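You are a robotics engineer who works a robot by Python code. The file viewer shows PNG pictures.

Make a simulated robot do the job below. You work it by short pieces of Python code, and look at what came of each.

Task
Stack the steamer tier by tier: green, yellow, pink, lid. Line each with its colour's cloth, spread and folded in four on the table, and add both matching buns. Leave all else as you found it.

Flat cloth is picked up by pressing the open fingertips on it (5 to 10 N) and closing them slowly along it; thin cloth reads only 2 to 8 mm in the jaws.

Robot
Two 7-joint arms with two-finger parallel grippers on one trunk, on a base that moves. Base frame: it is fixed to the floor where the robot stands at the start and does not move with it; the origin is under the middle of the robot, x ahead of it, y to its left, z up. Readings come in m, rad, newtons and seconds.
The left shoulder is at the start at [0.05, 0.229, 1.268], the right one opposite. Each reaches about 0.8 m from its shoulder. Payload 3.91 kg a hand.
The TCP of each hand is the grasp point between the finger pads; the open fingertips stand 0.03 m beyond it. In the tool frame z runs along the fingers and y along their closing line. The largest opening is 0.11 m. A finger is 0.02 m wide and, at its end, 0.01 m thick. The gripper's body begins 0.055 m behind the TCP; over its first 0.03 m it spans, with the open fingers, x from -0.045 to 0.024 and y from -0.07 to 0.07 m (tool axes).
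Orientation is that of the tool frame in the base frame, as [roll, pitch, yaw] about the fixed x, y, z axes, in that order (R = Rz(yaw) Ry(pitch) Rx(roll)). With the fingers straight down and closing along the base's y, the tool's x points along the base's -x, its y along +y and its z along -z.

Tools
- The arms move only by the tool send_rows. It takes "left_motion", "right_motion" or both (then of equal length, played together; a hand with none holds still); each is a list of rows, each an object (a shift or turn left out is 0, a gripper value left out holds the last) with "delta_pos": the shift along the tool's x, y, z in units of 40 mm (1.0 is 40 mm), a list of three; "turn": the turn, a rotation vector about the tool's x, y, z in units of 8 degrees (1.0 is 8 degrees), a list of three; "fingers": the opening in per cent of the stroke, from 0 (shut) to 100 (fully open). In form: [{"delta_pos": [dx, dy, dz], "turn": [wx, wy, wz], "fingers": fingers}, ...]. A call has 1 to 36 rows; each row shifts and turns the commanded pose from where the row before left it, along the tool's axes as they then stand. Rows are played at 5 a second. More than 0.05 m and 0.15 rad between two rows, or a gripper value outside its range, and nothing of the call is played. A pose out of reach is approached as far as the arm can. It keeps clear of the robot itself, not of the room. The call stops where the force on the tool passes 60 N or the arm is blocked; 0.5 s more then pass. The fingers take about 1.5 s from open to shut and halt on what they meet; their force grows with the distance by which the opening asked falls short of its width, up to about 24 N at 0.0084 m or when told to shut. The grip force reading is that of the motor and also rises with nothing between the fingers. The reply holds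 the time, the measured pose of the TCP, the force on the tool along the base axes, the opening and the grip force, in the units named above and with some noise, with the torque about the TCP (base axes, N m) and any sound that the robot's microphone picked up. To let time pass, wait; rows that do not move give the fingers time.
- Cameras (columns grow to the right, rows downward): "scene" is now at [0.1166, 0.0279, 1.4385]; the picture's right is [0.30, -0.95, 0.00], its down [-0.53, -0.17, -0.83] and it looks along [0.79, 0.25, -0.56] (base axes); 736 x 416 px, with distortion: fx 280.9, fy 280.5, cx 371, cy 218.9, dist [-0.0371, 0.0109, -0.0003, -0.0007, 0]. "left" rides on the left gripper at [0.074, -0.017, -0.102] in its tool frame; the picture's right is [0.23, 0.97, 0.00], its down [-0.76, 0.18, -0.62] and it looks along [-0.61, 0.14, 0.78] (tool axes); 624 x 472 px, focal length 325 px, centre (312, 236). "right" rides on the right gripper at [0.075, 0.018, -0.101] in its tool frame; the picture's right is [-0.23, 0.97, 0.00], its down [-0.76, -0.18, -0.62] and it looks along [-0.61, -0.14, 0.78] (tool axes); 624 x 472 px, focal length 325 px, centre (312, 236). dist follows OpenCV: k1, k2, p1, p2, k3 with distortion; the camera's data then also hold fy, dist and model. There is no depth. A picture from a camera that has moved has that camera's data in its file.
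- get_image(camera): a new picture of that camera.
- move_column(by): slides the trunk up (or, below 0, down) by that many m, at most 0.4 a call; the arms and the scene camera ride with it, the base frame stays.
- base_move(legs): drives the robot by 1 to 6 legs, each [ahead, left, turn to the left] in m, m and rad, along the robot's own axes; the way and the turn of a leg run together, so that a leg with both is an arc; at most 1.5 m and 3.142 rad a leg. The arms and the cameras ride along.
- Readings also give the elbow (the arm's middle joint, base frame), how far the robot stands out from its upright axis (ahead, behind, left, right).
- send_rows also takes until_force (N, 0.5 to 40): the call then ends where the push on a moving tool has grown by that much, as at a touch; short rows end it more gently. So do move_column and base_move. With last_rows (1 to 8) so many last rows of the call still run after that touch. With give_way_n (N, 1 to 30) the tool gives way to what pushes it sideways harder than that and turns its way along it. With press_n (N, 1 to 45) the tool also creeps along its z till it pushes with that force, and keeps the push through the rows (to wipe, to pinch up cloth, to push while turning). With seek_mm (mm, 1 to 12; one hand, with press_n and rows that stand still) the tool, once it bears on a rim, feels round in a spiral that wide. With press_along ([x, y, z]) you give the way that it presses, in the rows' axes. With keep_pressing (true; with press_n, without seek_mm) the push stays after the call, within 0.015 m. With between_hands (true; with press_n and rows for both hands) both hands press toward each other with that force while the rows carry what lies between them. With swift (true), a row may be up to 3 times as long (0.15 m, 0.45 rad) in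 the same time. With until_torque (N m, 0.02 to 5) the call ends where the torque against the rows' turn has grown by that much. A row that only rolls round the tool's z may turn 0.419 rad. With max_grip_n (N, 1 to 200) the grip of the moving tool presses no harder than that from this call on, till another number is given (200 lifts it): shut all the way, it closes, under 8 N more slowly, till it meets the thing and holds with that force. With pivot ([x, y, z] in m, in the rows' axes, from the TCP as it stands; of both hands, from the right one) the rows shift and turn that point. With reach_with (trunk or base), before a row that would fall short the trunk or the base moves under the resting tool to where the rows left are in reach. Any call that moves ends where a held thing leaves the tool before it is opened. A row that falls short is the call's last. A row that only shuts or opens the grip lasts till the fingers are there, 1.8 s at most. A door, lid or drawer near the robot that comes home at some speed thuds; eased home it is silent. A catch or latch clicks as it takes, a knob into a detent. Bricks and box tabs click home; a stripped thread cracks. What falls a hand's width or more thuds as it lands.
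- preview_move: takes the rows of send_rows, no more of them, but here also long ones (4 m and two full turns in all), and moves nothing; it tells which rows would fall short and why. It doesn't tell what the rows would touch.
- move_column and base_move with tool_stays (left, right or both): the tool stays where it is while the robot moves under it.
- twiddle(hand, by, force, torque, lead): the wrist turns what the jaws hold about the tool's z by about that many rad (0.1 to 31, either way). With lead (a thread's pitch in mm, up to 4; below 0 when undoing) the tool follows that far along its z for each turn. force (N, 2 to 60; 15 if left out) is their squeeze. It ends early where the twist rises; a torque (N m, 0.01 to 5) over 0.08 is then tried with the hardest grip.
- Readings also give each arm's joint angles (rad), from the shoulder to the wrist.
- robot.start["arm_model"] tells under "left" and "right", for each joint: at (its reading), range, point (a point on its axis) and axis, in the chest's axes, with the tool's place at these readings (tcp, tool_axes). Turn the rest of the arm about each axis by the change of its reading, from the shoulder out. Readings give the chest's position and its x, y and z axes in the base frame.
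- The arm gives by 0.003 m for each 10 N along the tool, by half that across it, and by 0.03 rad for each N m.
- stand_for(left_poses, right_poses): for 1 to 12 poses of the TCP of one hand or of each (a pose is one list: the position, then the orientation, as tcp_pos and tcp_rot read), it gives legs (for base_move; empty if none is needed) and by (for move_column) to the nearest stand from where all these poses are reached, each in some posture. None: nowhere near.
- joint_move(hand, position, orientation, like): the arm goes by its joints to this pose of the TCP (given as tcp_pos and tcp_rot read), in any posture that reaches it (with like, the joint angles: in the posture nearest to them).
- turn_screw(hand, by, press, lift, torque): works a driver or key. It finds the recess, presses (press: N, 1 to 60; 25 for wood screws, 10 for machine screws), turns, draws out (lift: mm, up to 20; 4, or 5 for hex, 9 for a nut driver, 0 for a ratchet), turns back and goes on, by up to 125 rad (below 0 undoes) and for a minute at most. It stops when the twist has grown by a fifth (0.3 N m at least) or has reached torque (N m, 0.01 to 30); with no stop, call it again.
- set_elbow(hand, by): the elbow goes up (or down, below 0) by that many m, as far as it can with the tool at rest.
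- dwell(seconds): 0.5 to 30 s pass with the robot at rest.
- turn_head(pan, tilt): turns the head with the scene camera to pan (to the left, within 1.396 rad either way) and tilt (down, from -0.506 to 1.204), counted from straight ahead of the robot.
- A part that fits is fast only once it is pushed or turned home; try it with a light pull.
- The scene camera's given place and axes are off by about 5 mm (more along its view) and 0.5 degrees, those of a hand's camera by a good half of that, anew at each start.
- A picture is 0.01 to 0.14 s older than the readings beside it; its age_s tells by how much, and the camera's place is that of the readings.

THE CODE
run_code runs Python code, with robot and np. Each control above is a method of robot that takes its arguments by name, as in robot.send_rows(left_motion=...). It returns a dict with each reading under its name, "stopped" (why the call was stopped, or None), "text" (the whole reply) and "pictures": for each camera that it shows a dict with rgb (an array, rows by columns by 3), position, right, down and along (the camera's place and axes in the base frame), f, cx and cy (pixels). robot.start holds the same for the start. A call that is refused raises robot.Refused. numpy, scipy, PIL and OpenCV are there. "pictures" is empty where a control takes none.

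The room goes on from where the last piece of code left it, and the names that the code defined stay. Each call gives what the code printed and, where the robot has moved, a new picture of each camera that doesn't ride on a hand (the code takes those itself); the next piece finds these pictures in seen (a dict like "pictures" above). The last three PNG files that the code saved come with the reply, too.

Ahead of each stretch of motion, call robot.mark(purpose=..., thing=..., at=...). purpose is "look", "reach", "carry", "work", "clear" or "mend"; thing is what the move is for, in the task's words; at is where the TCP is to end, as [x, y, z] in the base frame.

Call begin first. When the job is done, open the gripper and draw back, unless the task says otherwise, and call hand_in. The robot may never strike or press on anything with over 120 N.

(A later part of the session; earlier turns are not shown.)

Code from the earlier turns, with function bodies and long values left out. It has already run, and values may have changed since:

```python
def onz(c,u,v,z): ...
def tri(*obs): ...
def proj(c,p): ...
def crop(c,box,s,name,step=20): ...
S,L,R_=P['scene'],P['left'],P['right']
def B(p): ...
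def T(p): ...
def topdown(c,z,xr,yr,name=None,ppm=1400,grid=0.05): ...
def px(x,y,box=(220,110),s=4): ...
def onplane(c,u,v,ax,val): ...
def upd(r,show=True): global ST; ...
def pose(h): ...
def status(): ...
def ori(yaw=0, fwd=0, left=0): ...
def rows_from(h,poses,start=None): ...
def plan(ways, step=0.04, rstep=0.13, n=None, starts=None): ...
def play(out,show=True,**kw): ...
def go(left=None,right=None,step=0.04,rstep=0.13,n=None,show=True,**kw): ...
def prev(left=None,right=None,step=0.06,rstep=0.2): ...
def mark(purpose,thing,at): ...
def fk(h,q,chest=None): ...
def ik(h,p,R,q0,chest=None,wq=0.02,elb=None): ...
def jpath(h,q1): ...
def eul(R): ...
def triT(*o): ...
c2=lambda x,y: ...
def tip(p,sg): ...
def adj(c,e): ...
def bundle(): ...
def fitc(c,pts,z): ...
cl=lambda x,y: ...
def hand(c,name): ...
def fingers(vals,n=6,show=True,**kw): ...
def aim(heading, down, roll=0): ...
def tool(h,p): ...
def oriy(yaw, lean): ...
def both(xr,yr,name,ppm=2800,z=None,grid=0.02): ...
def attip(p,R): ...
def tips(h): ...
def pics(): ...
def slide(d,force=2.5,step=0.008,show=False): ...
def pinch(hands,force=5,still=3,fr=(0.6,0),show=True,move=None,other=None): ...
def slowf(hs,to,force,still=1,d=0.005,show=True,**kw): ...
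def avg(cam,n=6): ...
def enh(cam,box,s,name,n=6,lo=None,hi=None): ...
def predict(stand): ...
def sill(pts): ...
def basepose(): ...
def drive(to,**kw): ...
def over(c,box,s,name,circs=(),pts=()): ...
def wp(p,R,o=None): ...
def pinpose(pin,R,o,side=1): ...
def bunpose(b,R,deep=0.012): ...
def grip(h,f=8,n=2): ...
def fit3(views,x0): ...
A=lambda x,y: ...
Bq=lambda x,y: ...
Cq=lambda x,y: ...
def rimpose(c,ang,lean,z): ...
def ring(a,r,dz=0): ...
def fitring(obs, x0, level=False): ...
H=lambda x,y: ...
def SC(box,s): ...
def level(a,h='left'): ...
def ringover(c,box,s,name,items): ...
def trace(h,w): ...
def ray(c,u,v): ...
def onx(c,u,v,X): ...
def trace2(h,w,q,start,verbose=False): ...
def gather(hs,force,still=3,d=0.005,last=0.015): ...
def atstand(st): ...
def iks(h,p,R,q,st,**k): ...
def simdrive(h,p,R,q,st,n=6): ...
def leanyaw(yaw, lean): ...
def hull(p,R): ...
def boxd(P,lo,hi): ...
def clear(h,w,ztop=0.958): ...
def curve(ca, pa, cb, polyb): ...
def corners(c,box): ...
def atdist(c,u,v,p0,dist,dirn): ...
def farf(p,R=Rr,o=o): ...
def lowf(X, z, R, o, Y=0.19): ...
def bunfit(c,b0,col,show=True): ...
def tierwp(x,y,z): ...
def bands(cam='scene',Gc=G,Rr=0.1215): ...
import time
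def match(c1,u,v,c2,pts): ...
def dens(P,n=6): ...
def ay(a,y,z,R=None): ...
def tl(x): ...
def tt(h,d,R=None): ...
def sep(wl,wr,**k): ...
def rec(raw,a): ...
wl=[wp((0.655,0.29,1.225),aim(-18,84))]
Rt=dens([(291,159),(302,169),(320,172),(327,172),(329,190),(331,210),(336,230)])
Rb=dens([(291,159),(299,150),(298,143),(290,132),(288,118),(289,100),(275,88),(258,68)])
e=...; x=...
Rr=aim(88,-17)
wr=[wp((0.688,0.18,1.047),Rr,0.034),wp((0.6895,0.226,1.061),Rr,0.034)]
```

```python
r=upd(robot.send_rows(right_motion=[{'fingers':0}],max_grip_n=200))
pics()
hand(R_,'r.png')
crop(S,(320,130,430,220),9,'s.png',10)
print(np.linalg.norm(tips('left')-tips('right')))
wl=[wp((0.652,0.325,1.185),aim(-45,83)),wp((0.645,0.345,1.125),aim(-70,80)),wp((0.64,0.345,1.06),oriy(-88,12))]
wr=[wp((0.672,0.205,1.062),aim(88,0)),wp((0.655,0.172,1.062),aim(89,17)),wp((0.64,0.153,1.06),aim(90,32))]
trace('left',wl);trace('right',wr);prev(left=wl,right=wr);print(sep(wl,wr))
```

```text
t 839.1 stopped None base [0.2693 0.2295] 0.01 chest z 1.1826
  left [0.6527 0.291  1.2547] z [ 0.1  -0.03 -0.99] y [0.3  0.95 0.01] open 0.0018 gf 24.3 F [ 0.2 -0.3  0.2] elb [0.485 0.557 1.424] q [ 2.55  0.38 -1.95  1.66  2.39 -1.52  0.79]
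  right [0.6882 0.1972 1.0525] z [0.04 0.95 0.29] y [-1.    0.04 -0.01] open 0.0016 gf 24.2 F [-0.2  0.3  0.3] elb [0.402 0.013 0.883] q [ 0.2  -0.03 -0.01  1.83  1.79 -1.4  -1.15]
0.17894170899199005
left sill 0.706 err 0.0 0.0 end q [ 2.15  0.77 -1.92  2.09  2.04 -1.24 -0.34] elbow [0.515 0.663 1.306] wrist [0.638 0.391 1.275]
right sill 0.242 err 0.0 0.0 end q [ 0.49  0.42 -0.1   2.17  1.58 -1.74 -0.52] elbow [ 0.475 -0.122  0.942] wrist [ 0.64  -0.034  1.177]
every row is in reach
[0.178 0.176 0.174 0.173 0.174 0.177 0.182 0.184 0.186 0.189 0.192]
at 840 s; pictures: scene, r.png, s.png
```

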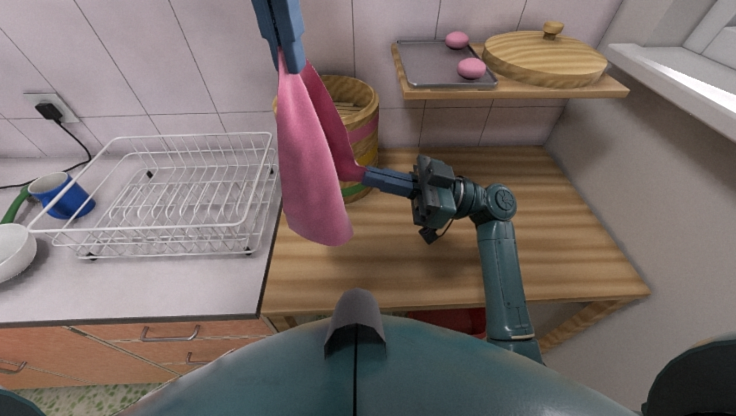

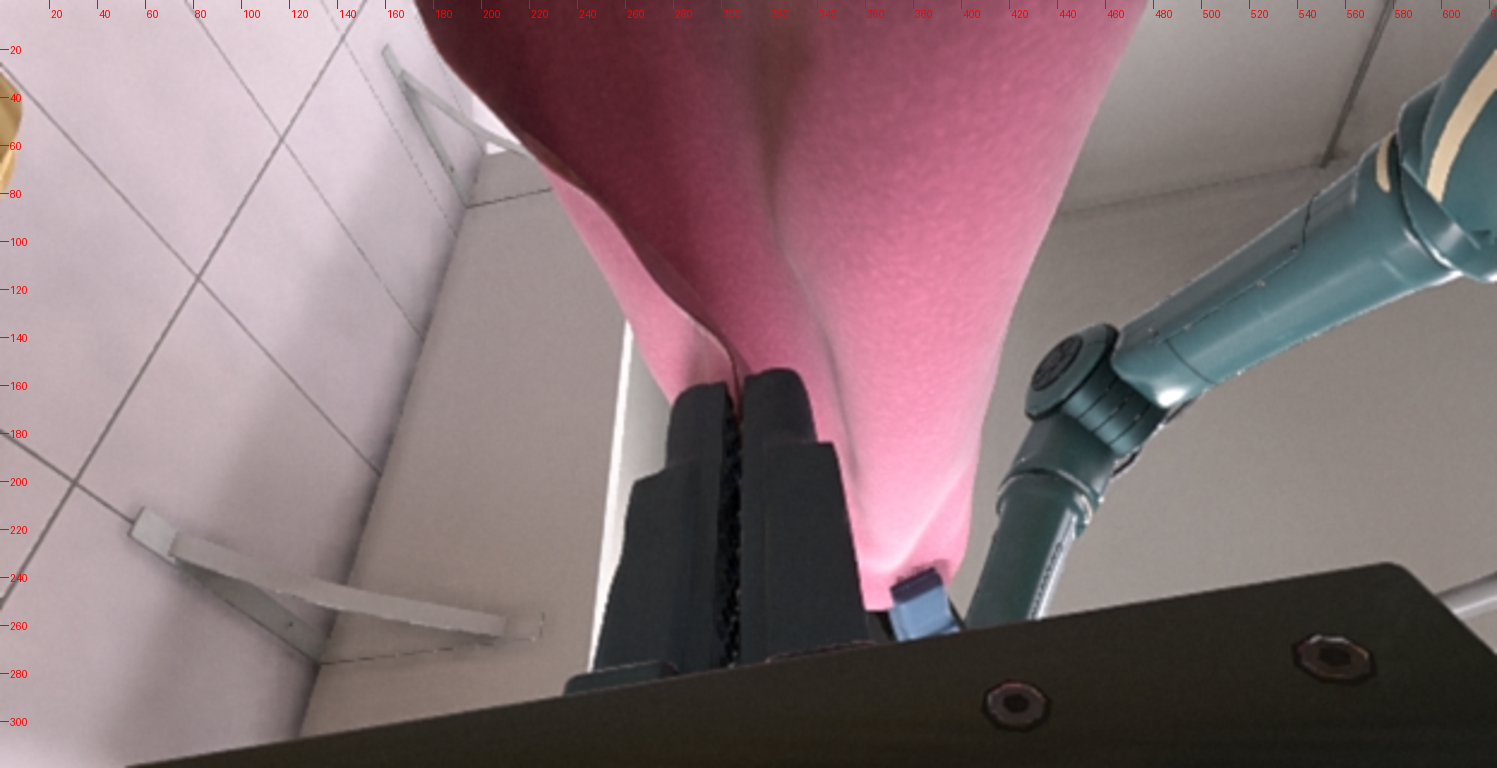

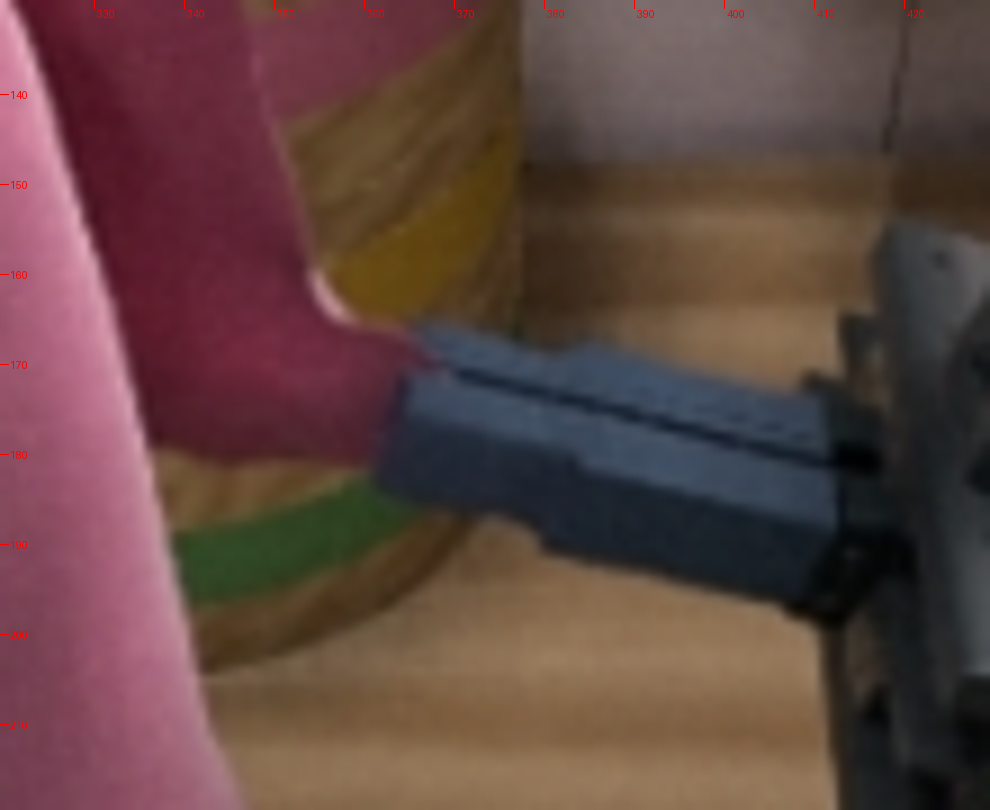

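```python
mark('work','pink cloth: spread',wl[-1][0])
go(left=wl,right=wr,step=0.03,rstep=0.12)
time.sleep(1.5)
pics()
hand(R_,'r.png');hand(L,'l.png')
crop(S,(230,120,450,320),5,'s.png',10)
```

```text
["left joints allow a turn about the tool's z of: [2.793, -3.665]", "right joints allow a turn about the tool's z of: [3.491, -2.443]", 'stops so far: 1']
t 842.6 stopped None base [0.2693 0.2295] 0.01 chest z 1.182
  left [0.6402 0.351  1.0886] z [ 0.01 -0.21 -0.98] y [1.   0.03 0.  ] open 0.0018 gf 24.6 F [ 0.6 -1.   0.2] elb [0.516 0.664 1.304] q [ 2.14  0.77 -1.91  2.09  2.03 -1.25 -0.35]
  right [0.6398 0.1274 1.0763] z [-0.    0.85 -0.53] y [-1. -0.  0.] open 0.0016 gf 24.3 F [-0.6  0.   0. ] elb [ 0.474 -0.132  0.947] q [ 0.5   0.46 -0.13  2.17  1.61 -1.7  -0.52]
at 844 s; pictures: scene, r.png, l.png, s.png
```

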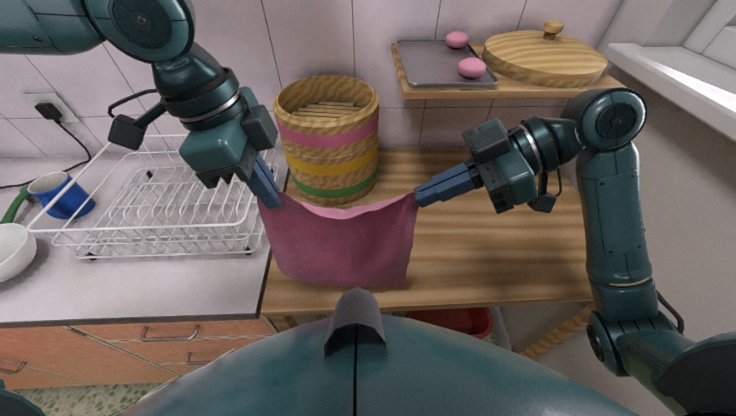

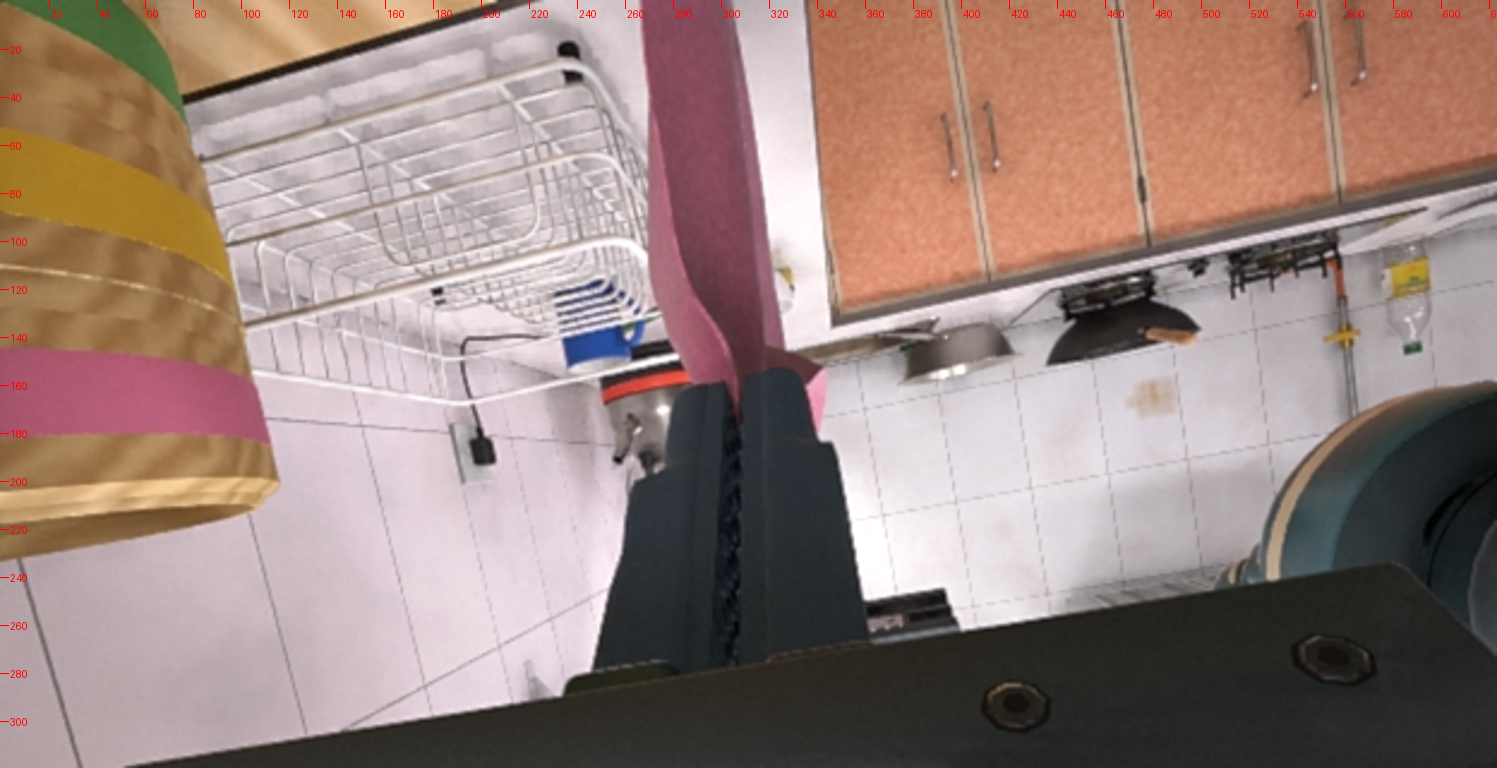

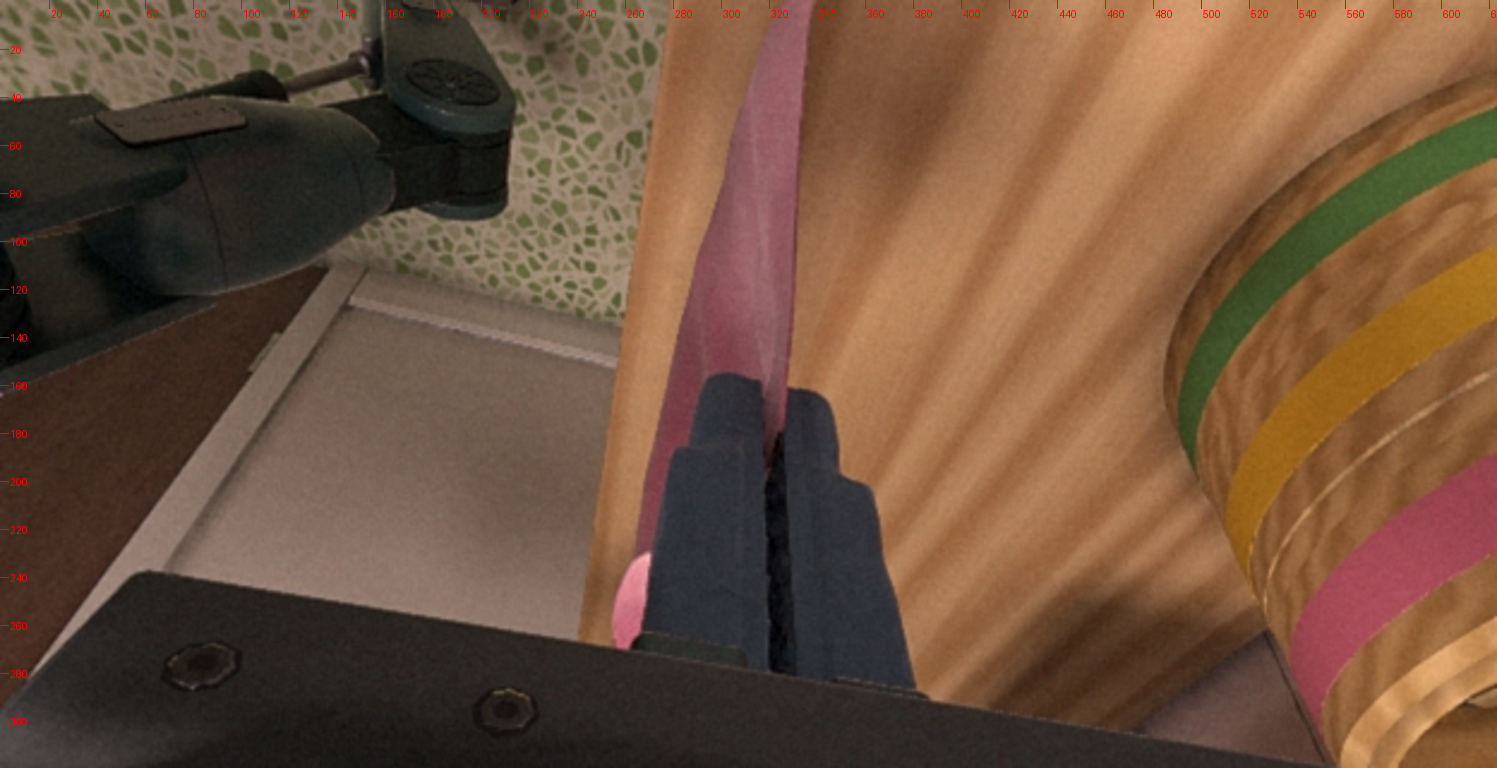

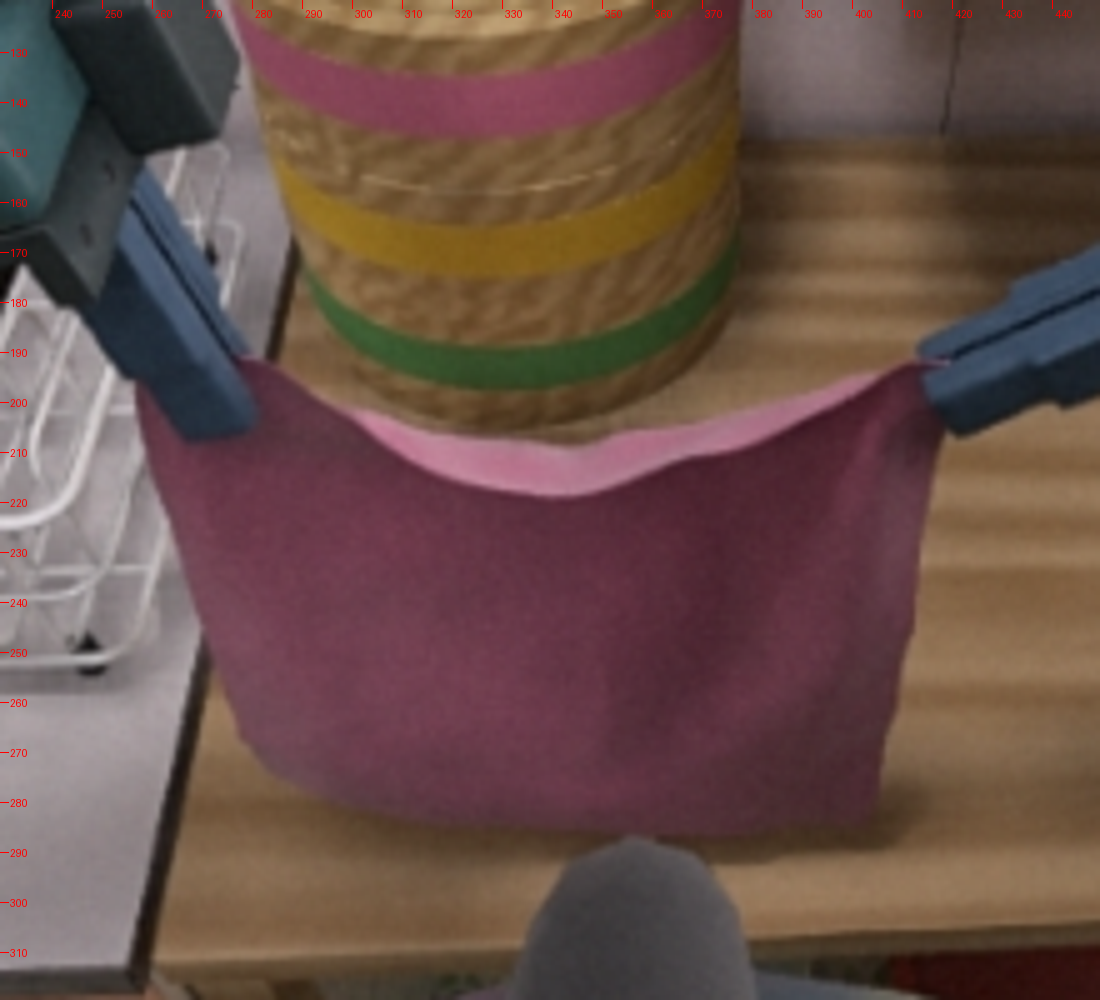

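```python
Pl=[(0.60,0.30,1.05),(0.57,0.255,1.005),(0.58,0.23,0.962),(0.625,0.208,0.928),(0.70,0.188,0.888),(0.78,0.178,0.856),(0.848,0.176,0.83)]
Rls=[oriy(-88,5),oriy(-89,0),ori(-90,2,0),ori(-91,5,0),ori(-92,8,0),ori(-94,11,0),ori(-95,14,0)]
Rrs=[aim(90,34),aim(90,37),ori(90,0,50),ori(90,2,47),ori(90,4,44),ori(90,6,41),ori(90,8,38)]
dYs=[0.198,0.202,0.203,0.203,0.204,0.205,0.206]
wl=[wp(p,R) for p,R in zip(Pl,Rls)];wr=[wp(np.array(p)-[0,d,0],R) for p,R,d in zip(Pl,Rrs,dYs)]
clear('left',wl,1.036);clear('right',wr,1.036);trace('left',wl);trace('right',wr)
for k in (1,2,3,4): trace('right',wr[:k])
prev(left=wl,right=wr)
```

```text
left shelf, stack, back wall, right wall [0.085 0.026 0.223 0.499]
right shelf, stack, back wall, right wall [0.099 0.248 0.213 0.169]
left sill 0.505 err 0.0 0.0 end q [ 1.54 -0.19 -2.14  0.85  1.72 -1.   -0.6 ] elbow [0.619 0.388 1.163] wrist [0.795 0.176 1.043]
right sill 0.163 err 0.0 0.0 end q [ 0.71  0.46 -0.2   1.    1.15 -1.58 -1.61] elbow [ 0.521 -0.131  0.984] wrist [ 0.82  -0.165  1.001]
right sill 0.201 err 0.0 0.0 end q [ 0.33  0.56  0.07  2.29  1.73 -1.76 -0.56] elbow [ 0.428 -0.165  0.941] wrist [ 0.6   -0.08   1.173]
right sill 0.185 err 0.0 0.0 end q [ 0.07  0.59  0.28  2.32  1.75 -1.84 -0.75] elbow [ 0.36  -0.176  0.929] wrist [ 0.57  -0.123  1.137]
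right sill 0.178 err 0.0 0.0 end q [-0.02  0.59  0.3   2.23  1.66 -1.85 -0.92] elbow [ 0.339 -0.177  0.928] wrist [ 0.58  -0.142  1.103]
right sill 0.17 err 0.0 0.0 end q [ 0.05  0.61  0.21  2.05  1.54 -1.82 -1.08] elbow [ 0.357 -0.18   0.932] wrist [ 0.618 -0.156  1.078]
every row is in reach
at 844 s; pictures: scene
```

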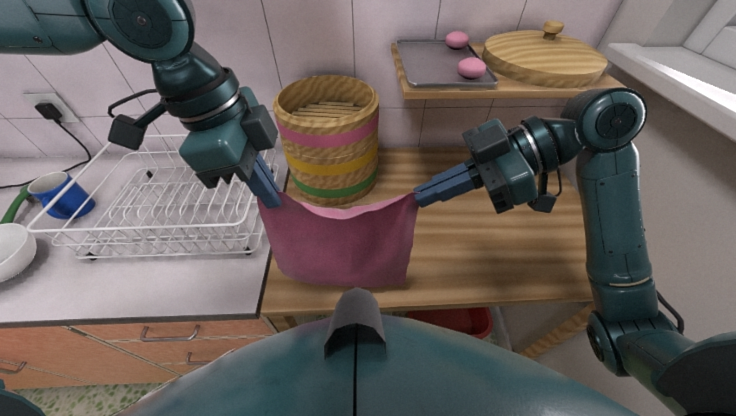

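```python
w1l=[wp((0.60,0.315,1.058),oriy(-88,3)),wp((0.568,0.275,1.035),oriy(-89,-4))]
w1r=[wp((0.60,0.117,1.058),aim(90,34)),wp((0.568,0.073,1.035),aim(90,37))]
mark('work','pink cloth: spread on the table',wl[-1][0])
go(left=w1l,right=w1r,step=0.025)
pics()
hand(L,'l.png')
crop(S,(230,170,480,370),4.5,'s.png',10)
```

```text
["left joints allow a turn about the tool's z of: [3.142, -3.491]", "right joints allow a turn about the tool's z of: [4.014, -2.443]", 'stops so far: 1']
t 845.8 stopped None base [0.2693 0.2295] 0.012 chest z 1.1822
  left [0.5681 0.2733 1.0648] z [ 0.    0.07 -1.  ] y [1.   0.02 0.  ] open 0.0018 gf 24.4 F [ 0.1 -0.3  0.2] elb [0.561 0.544 1.355] q [ 2.21  0.33 -1.89  2.14  2.06 -1.26  0.05]
  right [0.5683 0.0493 1.0537] z [-0.   0.8 -0.6] y [-1. -0.  0.] open 0.0016 gf 23.9 F [-0.4  0.3  0.1] elb [ 0.377 -0.212  0.964] q [ 0.15  0.75  0.18  2.37  1.83 -1.67 -0.63]
at 846 s; pictures: scene, l.png, s.png
```

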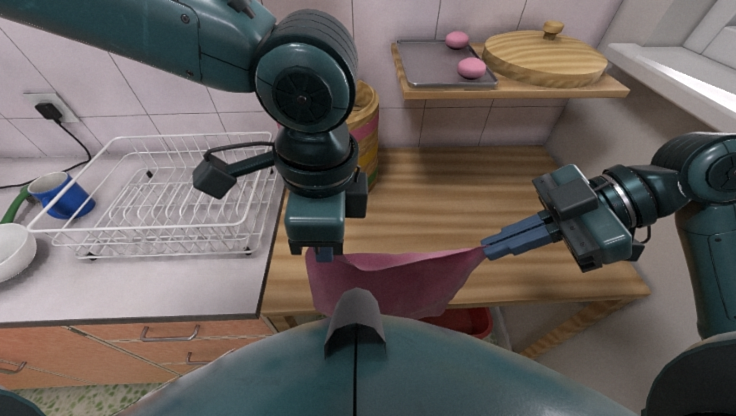

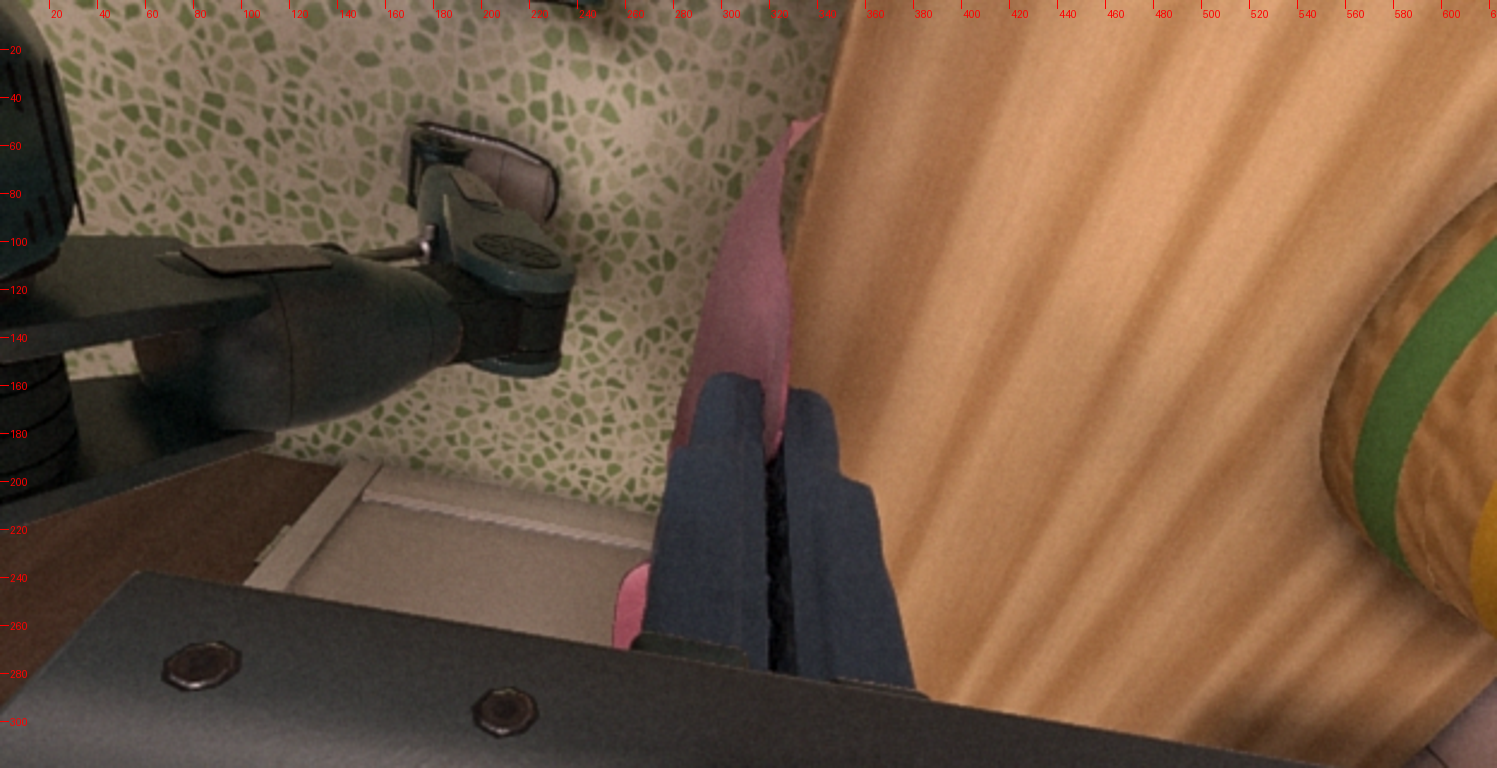

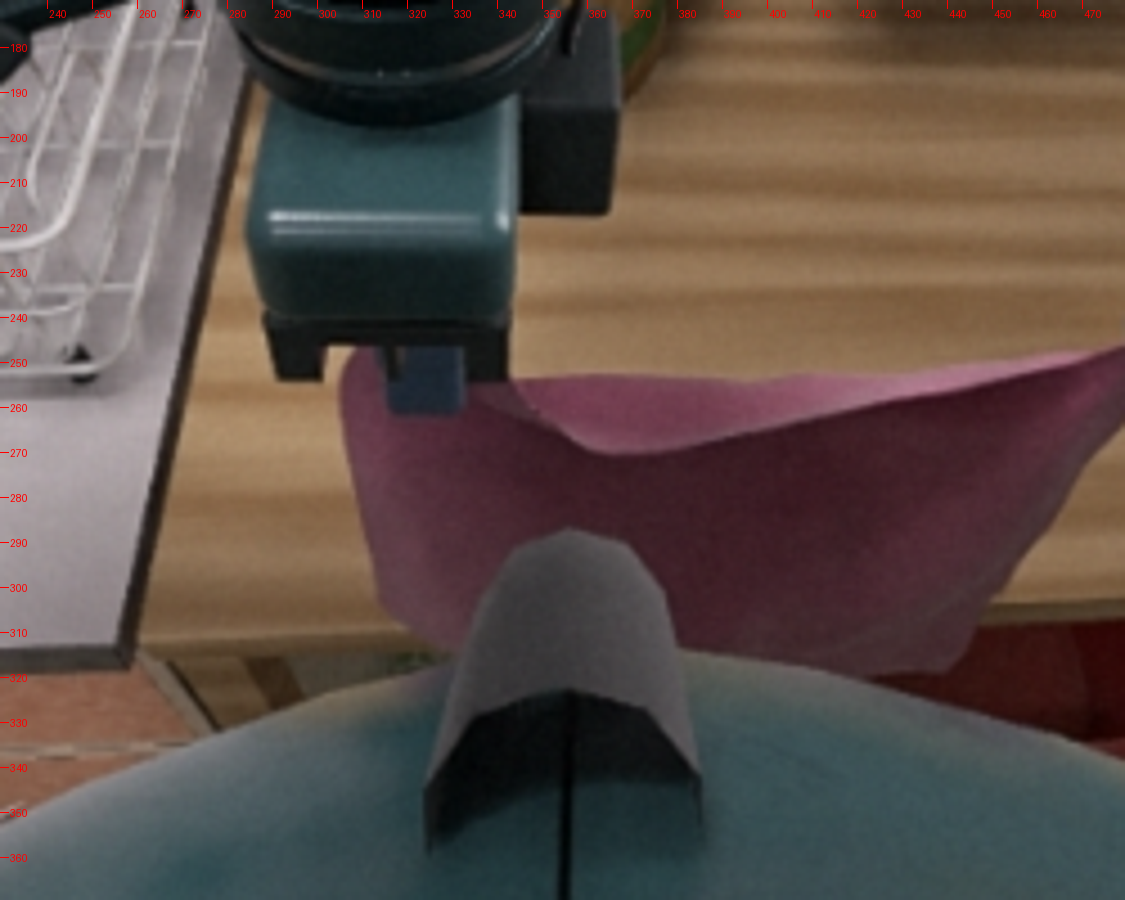

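```python
Pl=[(0.566,0.25,1.0),(0.58,0.225,0.962),(0.625,0.20,0.928),(0.70,0.178,0.888),(0.78,0.167,0.856),(0.848,0.165,0.83)]
Rls=[oriy(-89,4),ori(-90,2,-9),ori(-91,5,-10),ori(-92,8,-10),ori(-93,11,-9),ori(-94,14,-8)]
Rrs=[aim(90,37),ori(90,0,50),ori(90,2,47),ori(90,4,44),ori(90,6,41),ori(90,8,38)]
dYs=[0.203,0.204,0.205,0.206,0.207,0.208]
wl=[wp(p,R) for p,R in zip(Pl,Rls)];wr=[wp(np.array(p)-[0,d,0],R) for p,R,d in zip(Pl,Rrs,dYs)]
clear('left',wl,1.036);trace('left',wl);trace('right',wr)
prev(left=wl,right=wr)
```

```text
left shelf, stack, back wall, right wall [0.083 0.024 0.223 0.501]
left sill 0.525 err 0.0 0.0 end q [ 1.53 -0.11 -2.08  0.92  1.71 -0.9  -0.59] elbow [0.623 0.412 1.16 ] wrist [0.795 0.195 1.041]
right sill 0.151 err 0.0 0.0 end q [ 0.73  0.51 -0.27  0.97  1.23 -1.56 -1.62] elbow [ 0.521 -0.144  0.993] wrist [ 0.82  -0.178  1.001]
every row is in reach
at 847 s; pictures: scene
```

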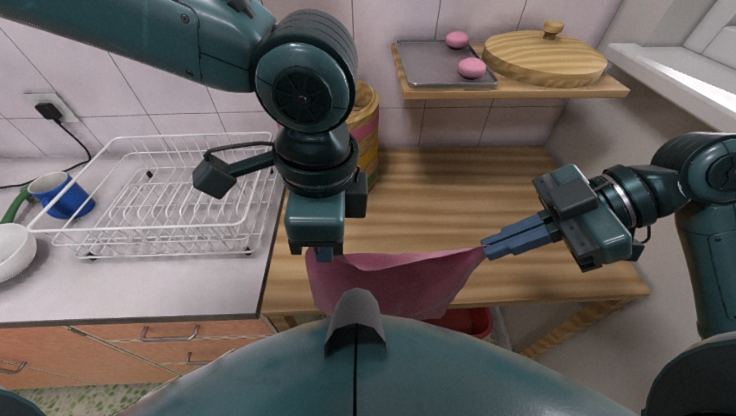

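```python
go(left=wl,right=wr,step=0.022)
pics()
topdown(S,0.799,(0.56,0.92),(-0.14,0.28),'s.png',ppm=2600,grid=0.02)
hand(L,'l.png');hand(R_,'r.png')
```

```text
["left joints allow a turn about the tool's z of: [2.269, -3.665]", "right joints allow a turn about the tool's z of: [4.712, -1.396]", 'stops so far: 1']
t 851.7 stopped None base [0.2693 0.2295] 0.01 chest z 1.1842
  left [0.8405 0.1702 0.858 ] z [ 0.24 -0.14 -0.96] y [ 0.97 -0.05  0.25] open 0.0018 gf 24.3 F [-0.1 -0.1  0.3] elb [0.623 0.412 1.159] q [ 1.52 -0.1  -2.08  0.92  1.7  -0.9  -0.59]
  right [ 0.8447 -0.0609  0.8521] z [ 0.12  0.62 -0.78] y [-0.99  0.04 -0.13] open 0.0016 gf 24.5 F [-0.6 -0.1  0.3] elb [ 0.522 -0.148  0.999] q [ 0.75  0.53 -0.33  0.95  1.28 -1.53 -1.63]
at 852 s; pictures: scene, s.png, l.png, r.png
```

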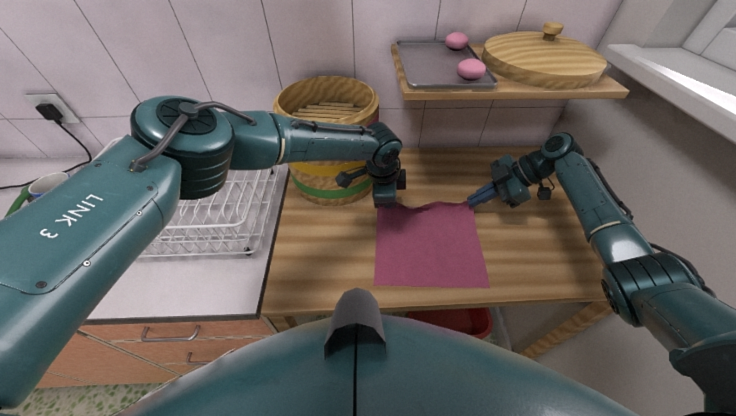

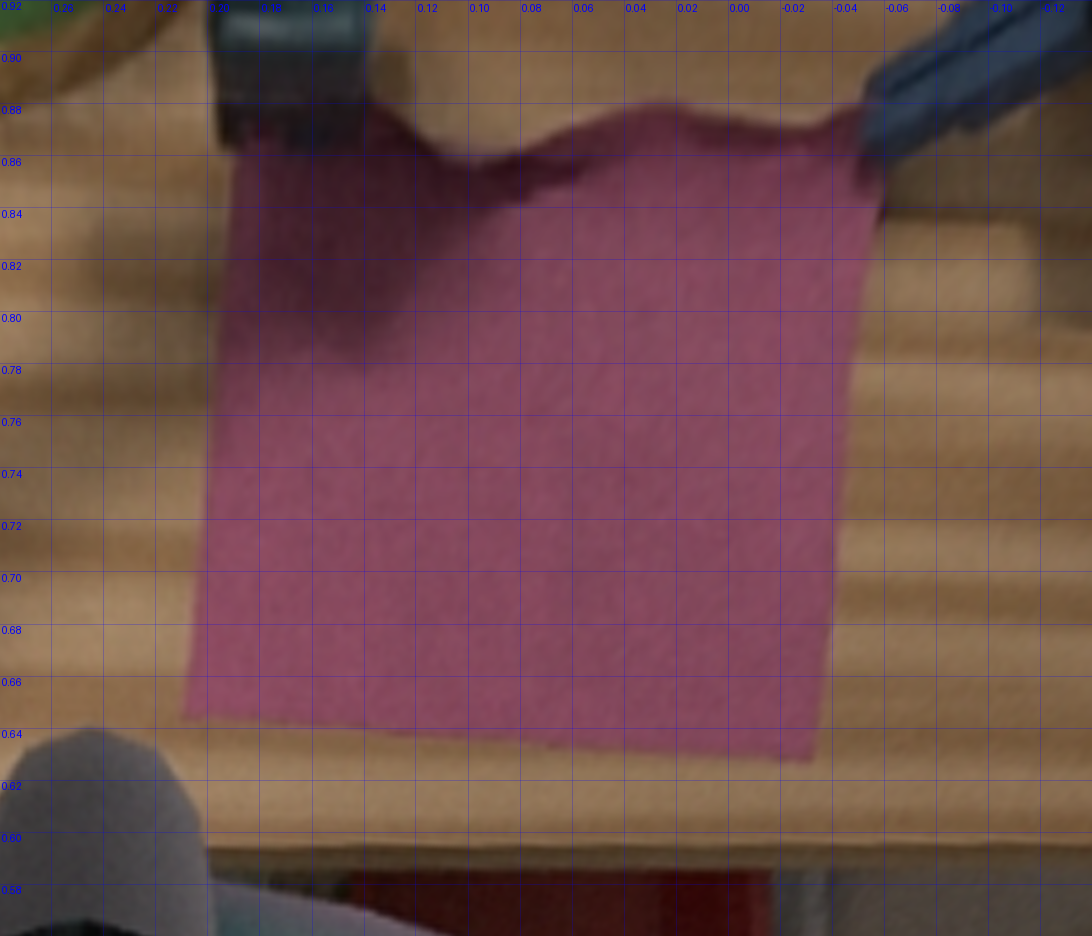

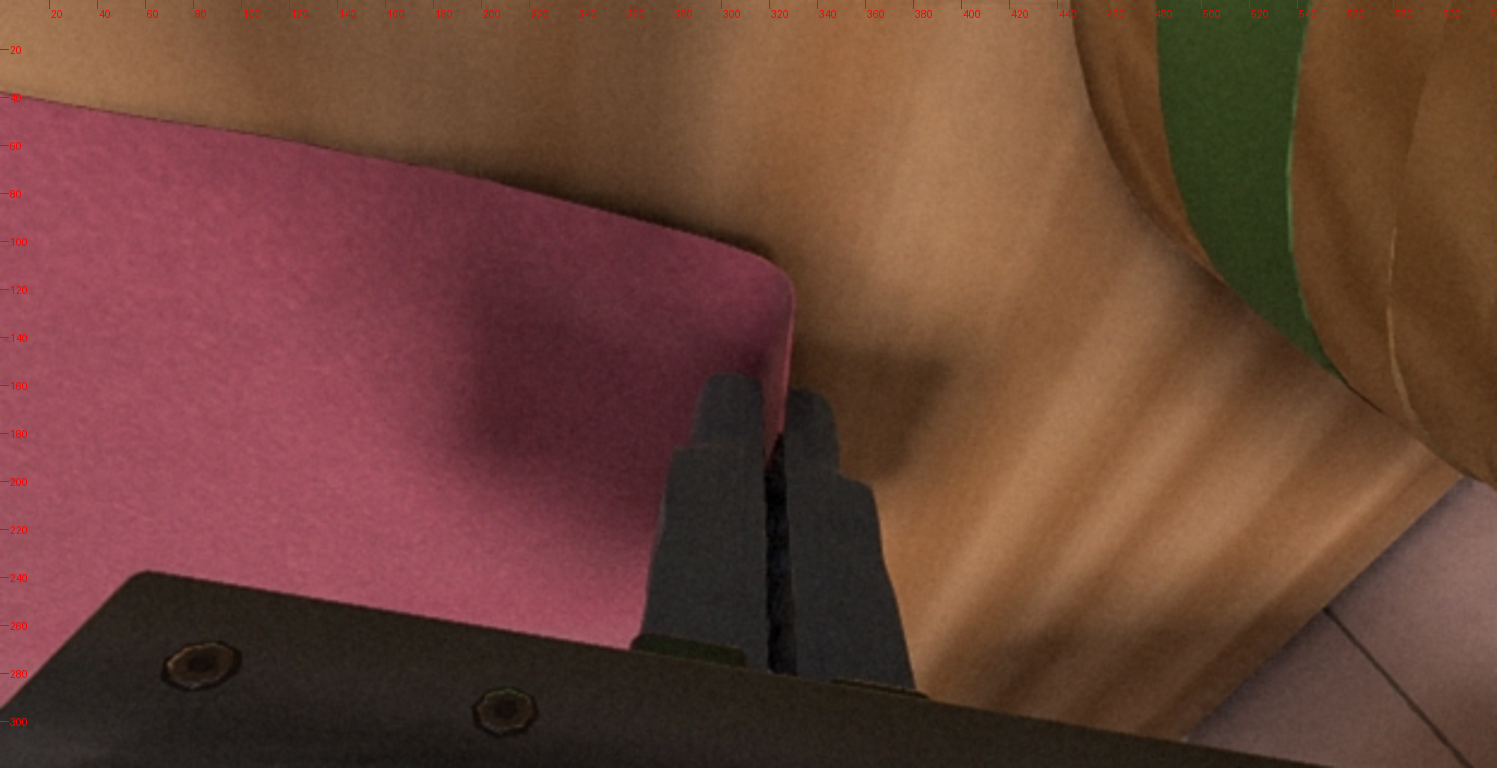

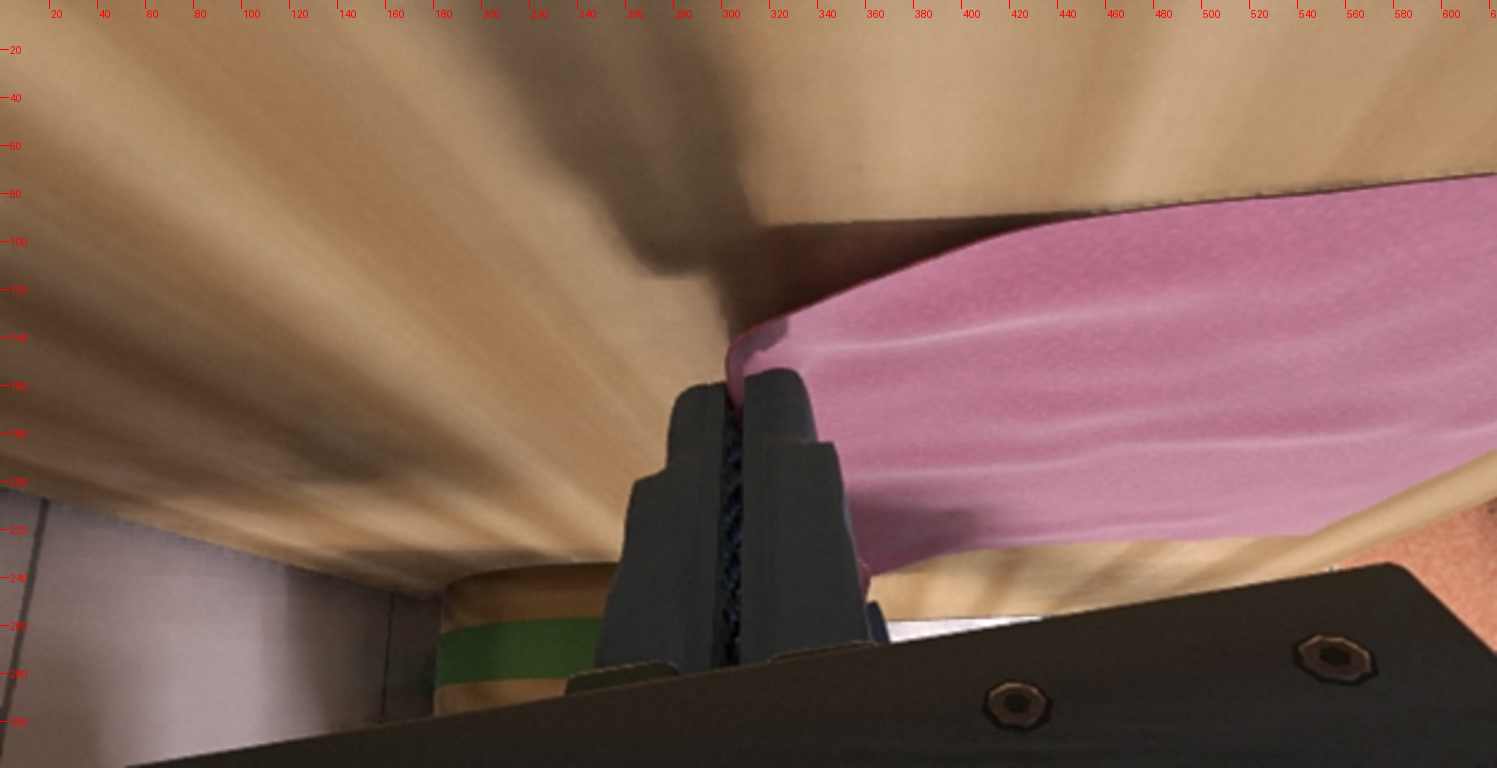

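```python
enh('scene',(365,185,490,240),10,'s.png',n=5,hi=110)
from PIL import Image
Image.fromarray(L['rgb']).resize((1248,944)).save('l.png');Image.fromarray(R_['rgb']).resize((1248,944)).save('r.png')
```

```text
at 852 s; pictures: s.png, l.png, r.png
```

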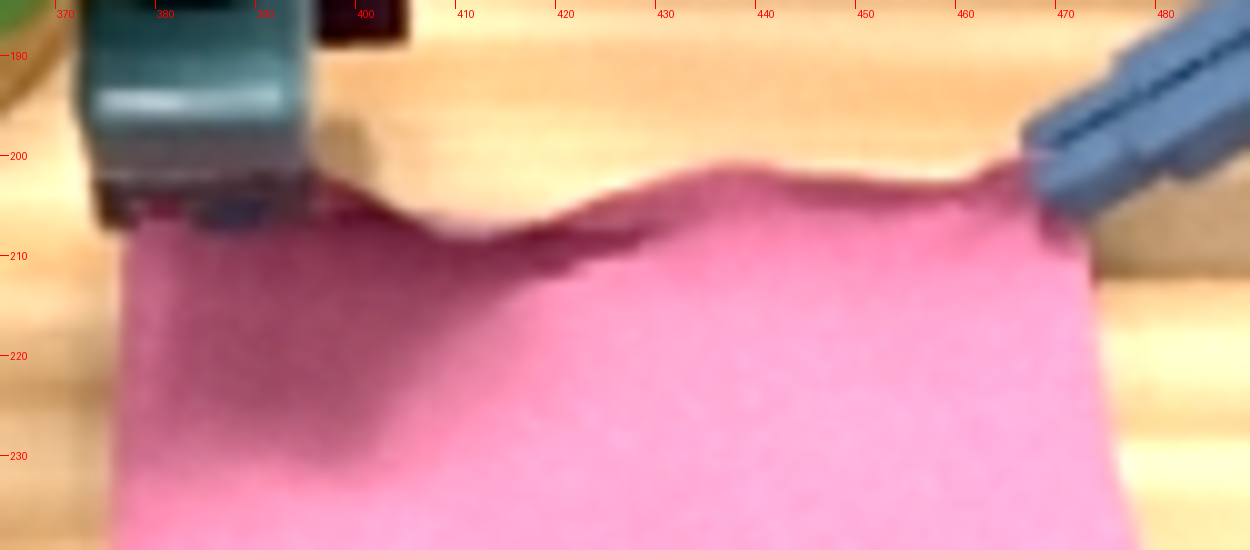

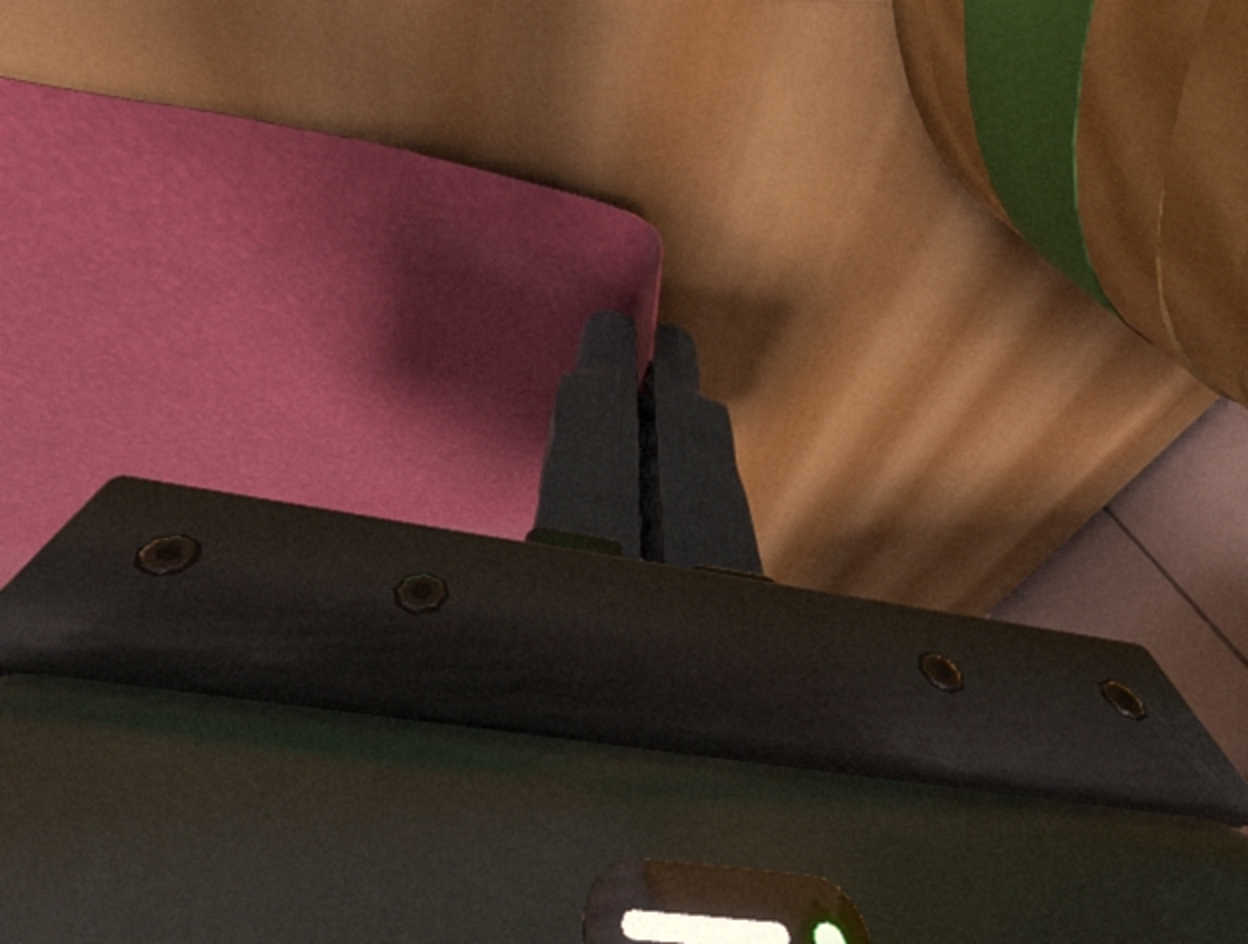

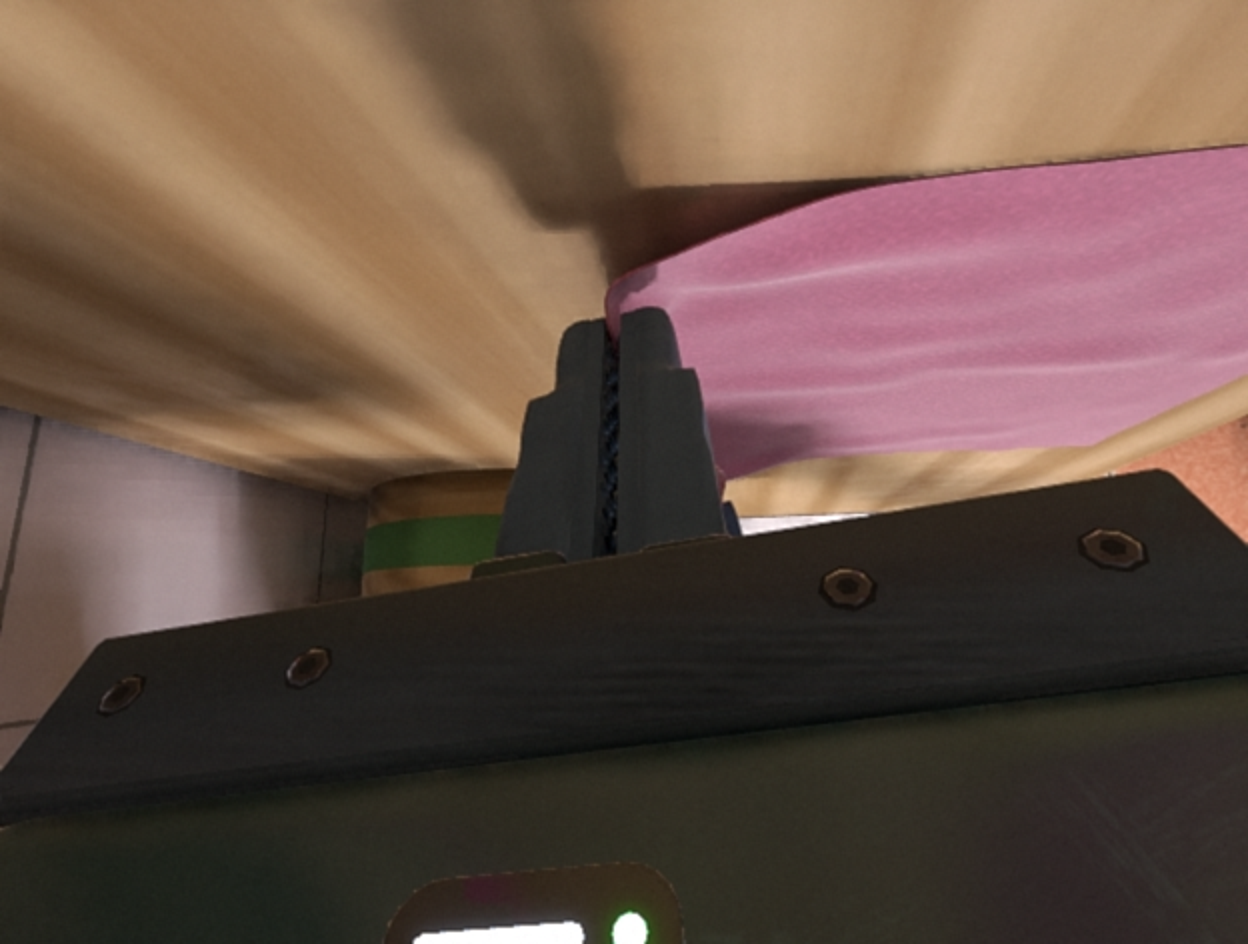

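```python
go(left=[wp((0.852,0.166,0.83),ori(-86,12,-10))],right=[wp((0.856,-0.049,0.836),ori(90,6,38))],n=3)
pics()
crop(S,(365,185,490,240),10,'s.png',10)
```

```text
["left joints allow a turn about the tool's z of: [2.443, -3.665]", "right joints allow a turn about the tool's z of: [4.712, -1.222]", 'stops so far: 1']
t 853.1 stopped None base [0.2693 0.2295] 0.01 chest z 1.1842
  left [0.8453 0.1712 0.8592] z [ 0.21 -0.17 -0.96] y [0.98 0.09 0.19] open 0.0018 gf 24.0 F [ 0.4 -0.4 -0.2] elb [0.622 0.413 1.153] q [ 1.5  -0.1  -2.04  0.87  1.74 -0.92 -0.54]
  right [ 0.8524 -0.0674  0.86  ] z [ 0.1   0.61 -0.78] y [-0.99  0.03 -0.1 ] open 0.0016 gf 24.1 F [-0.7  0.3  0.2] elb [ 0.535 -0.145  1.012] q [ 0.82  0.52 -0.35  0.85  1.27 -1.56 -1.66]
at 853 s; pictures: scene, s.png
```

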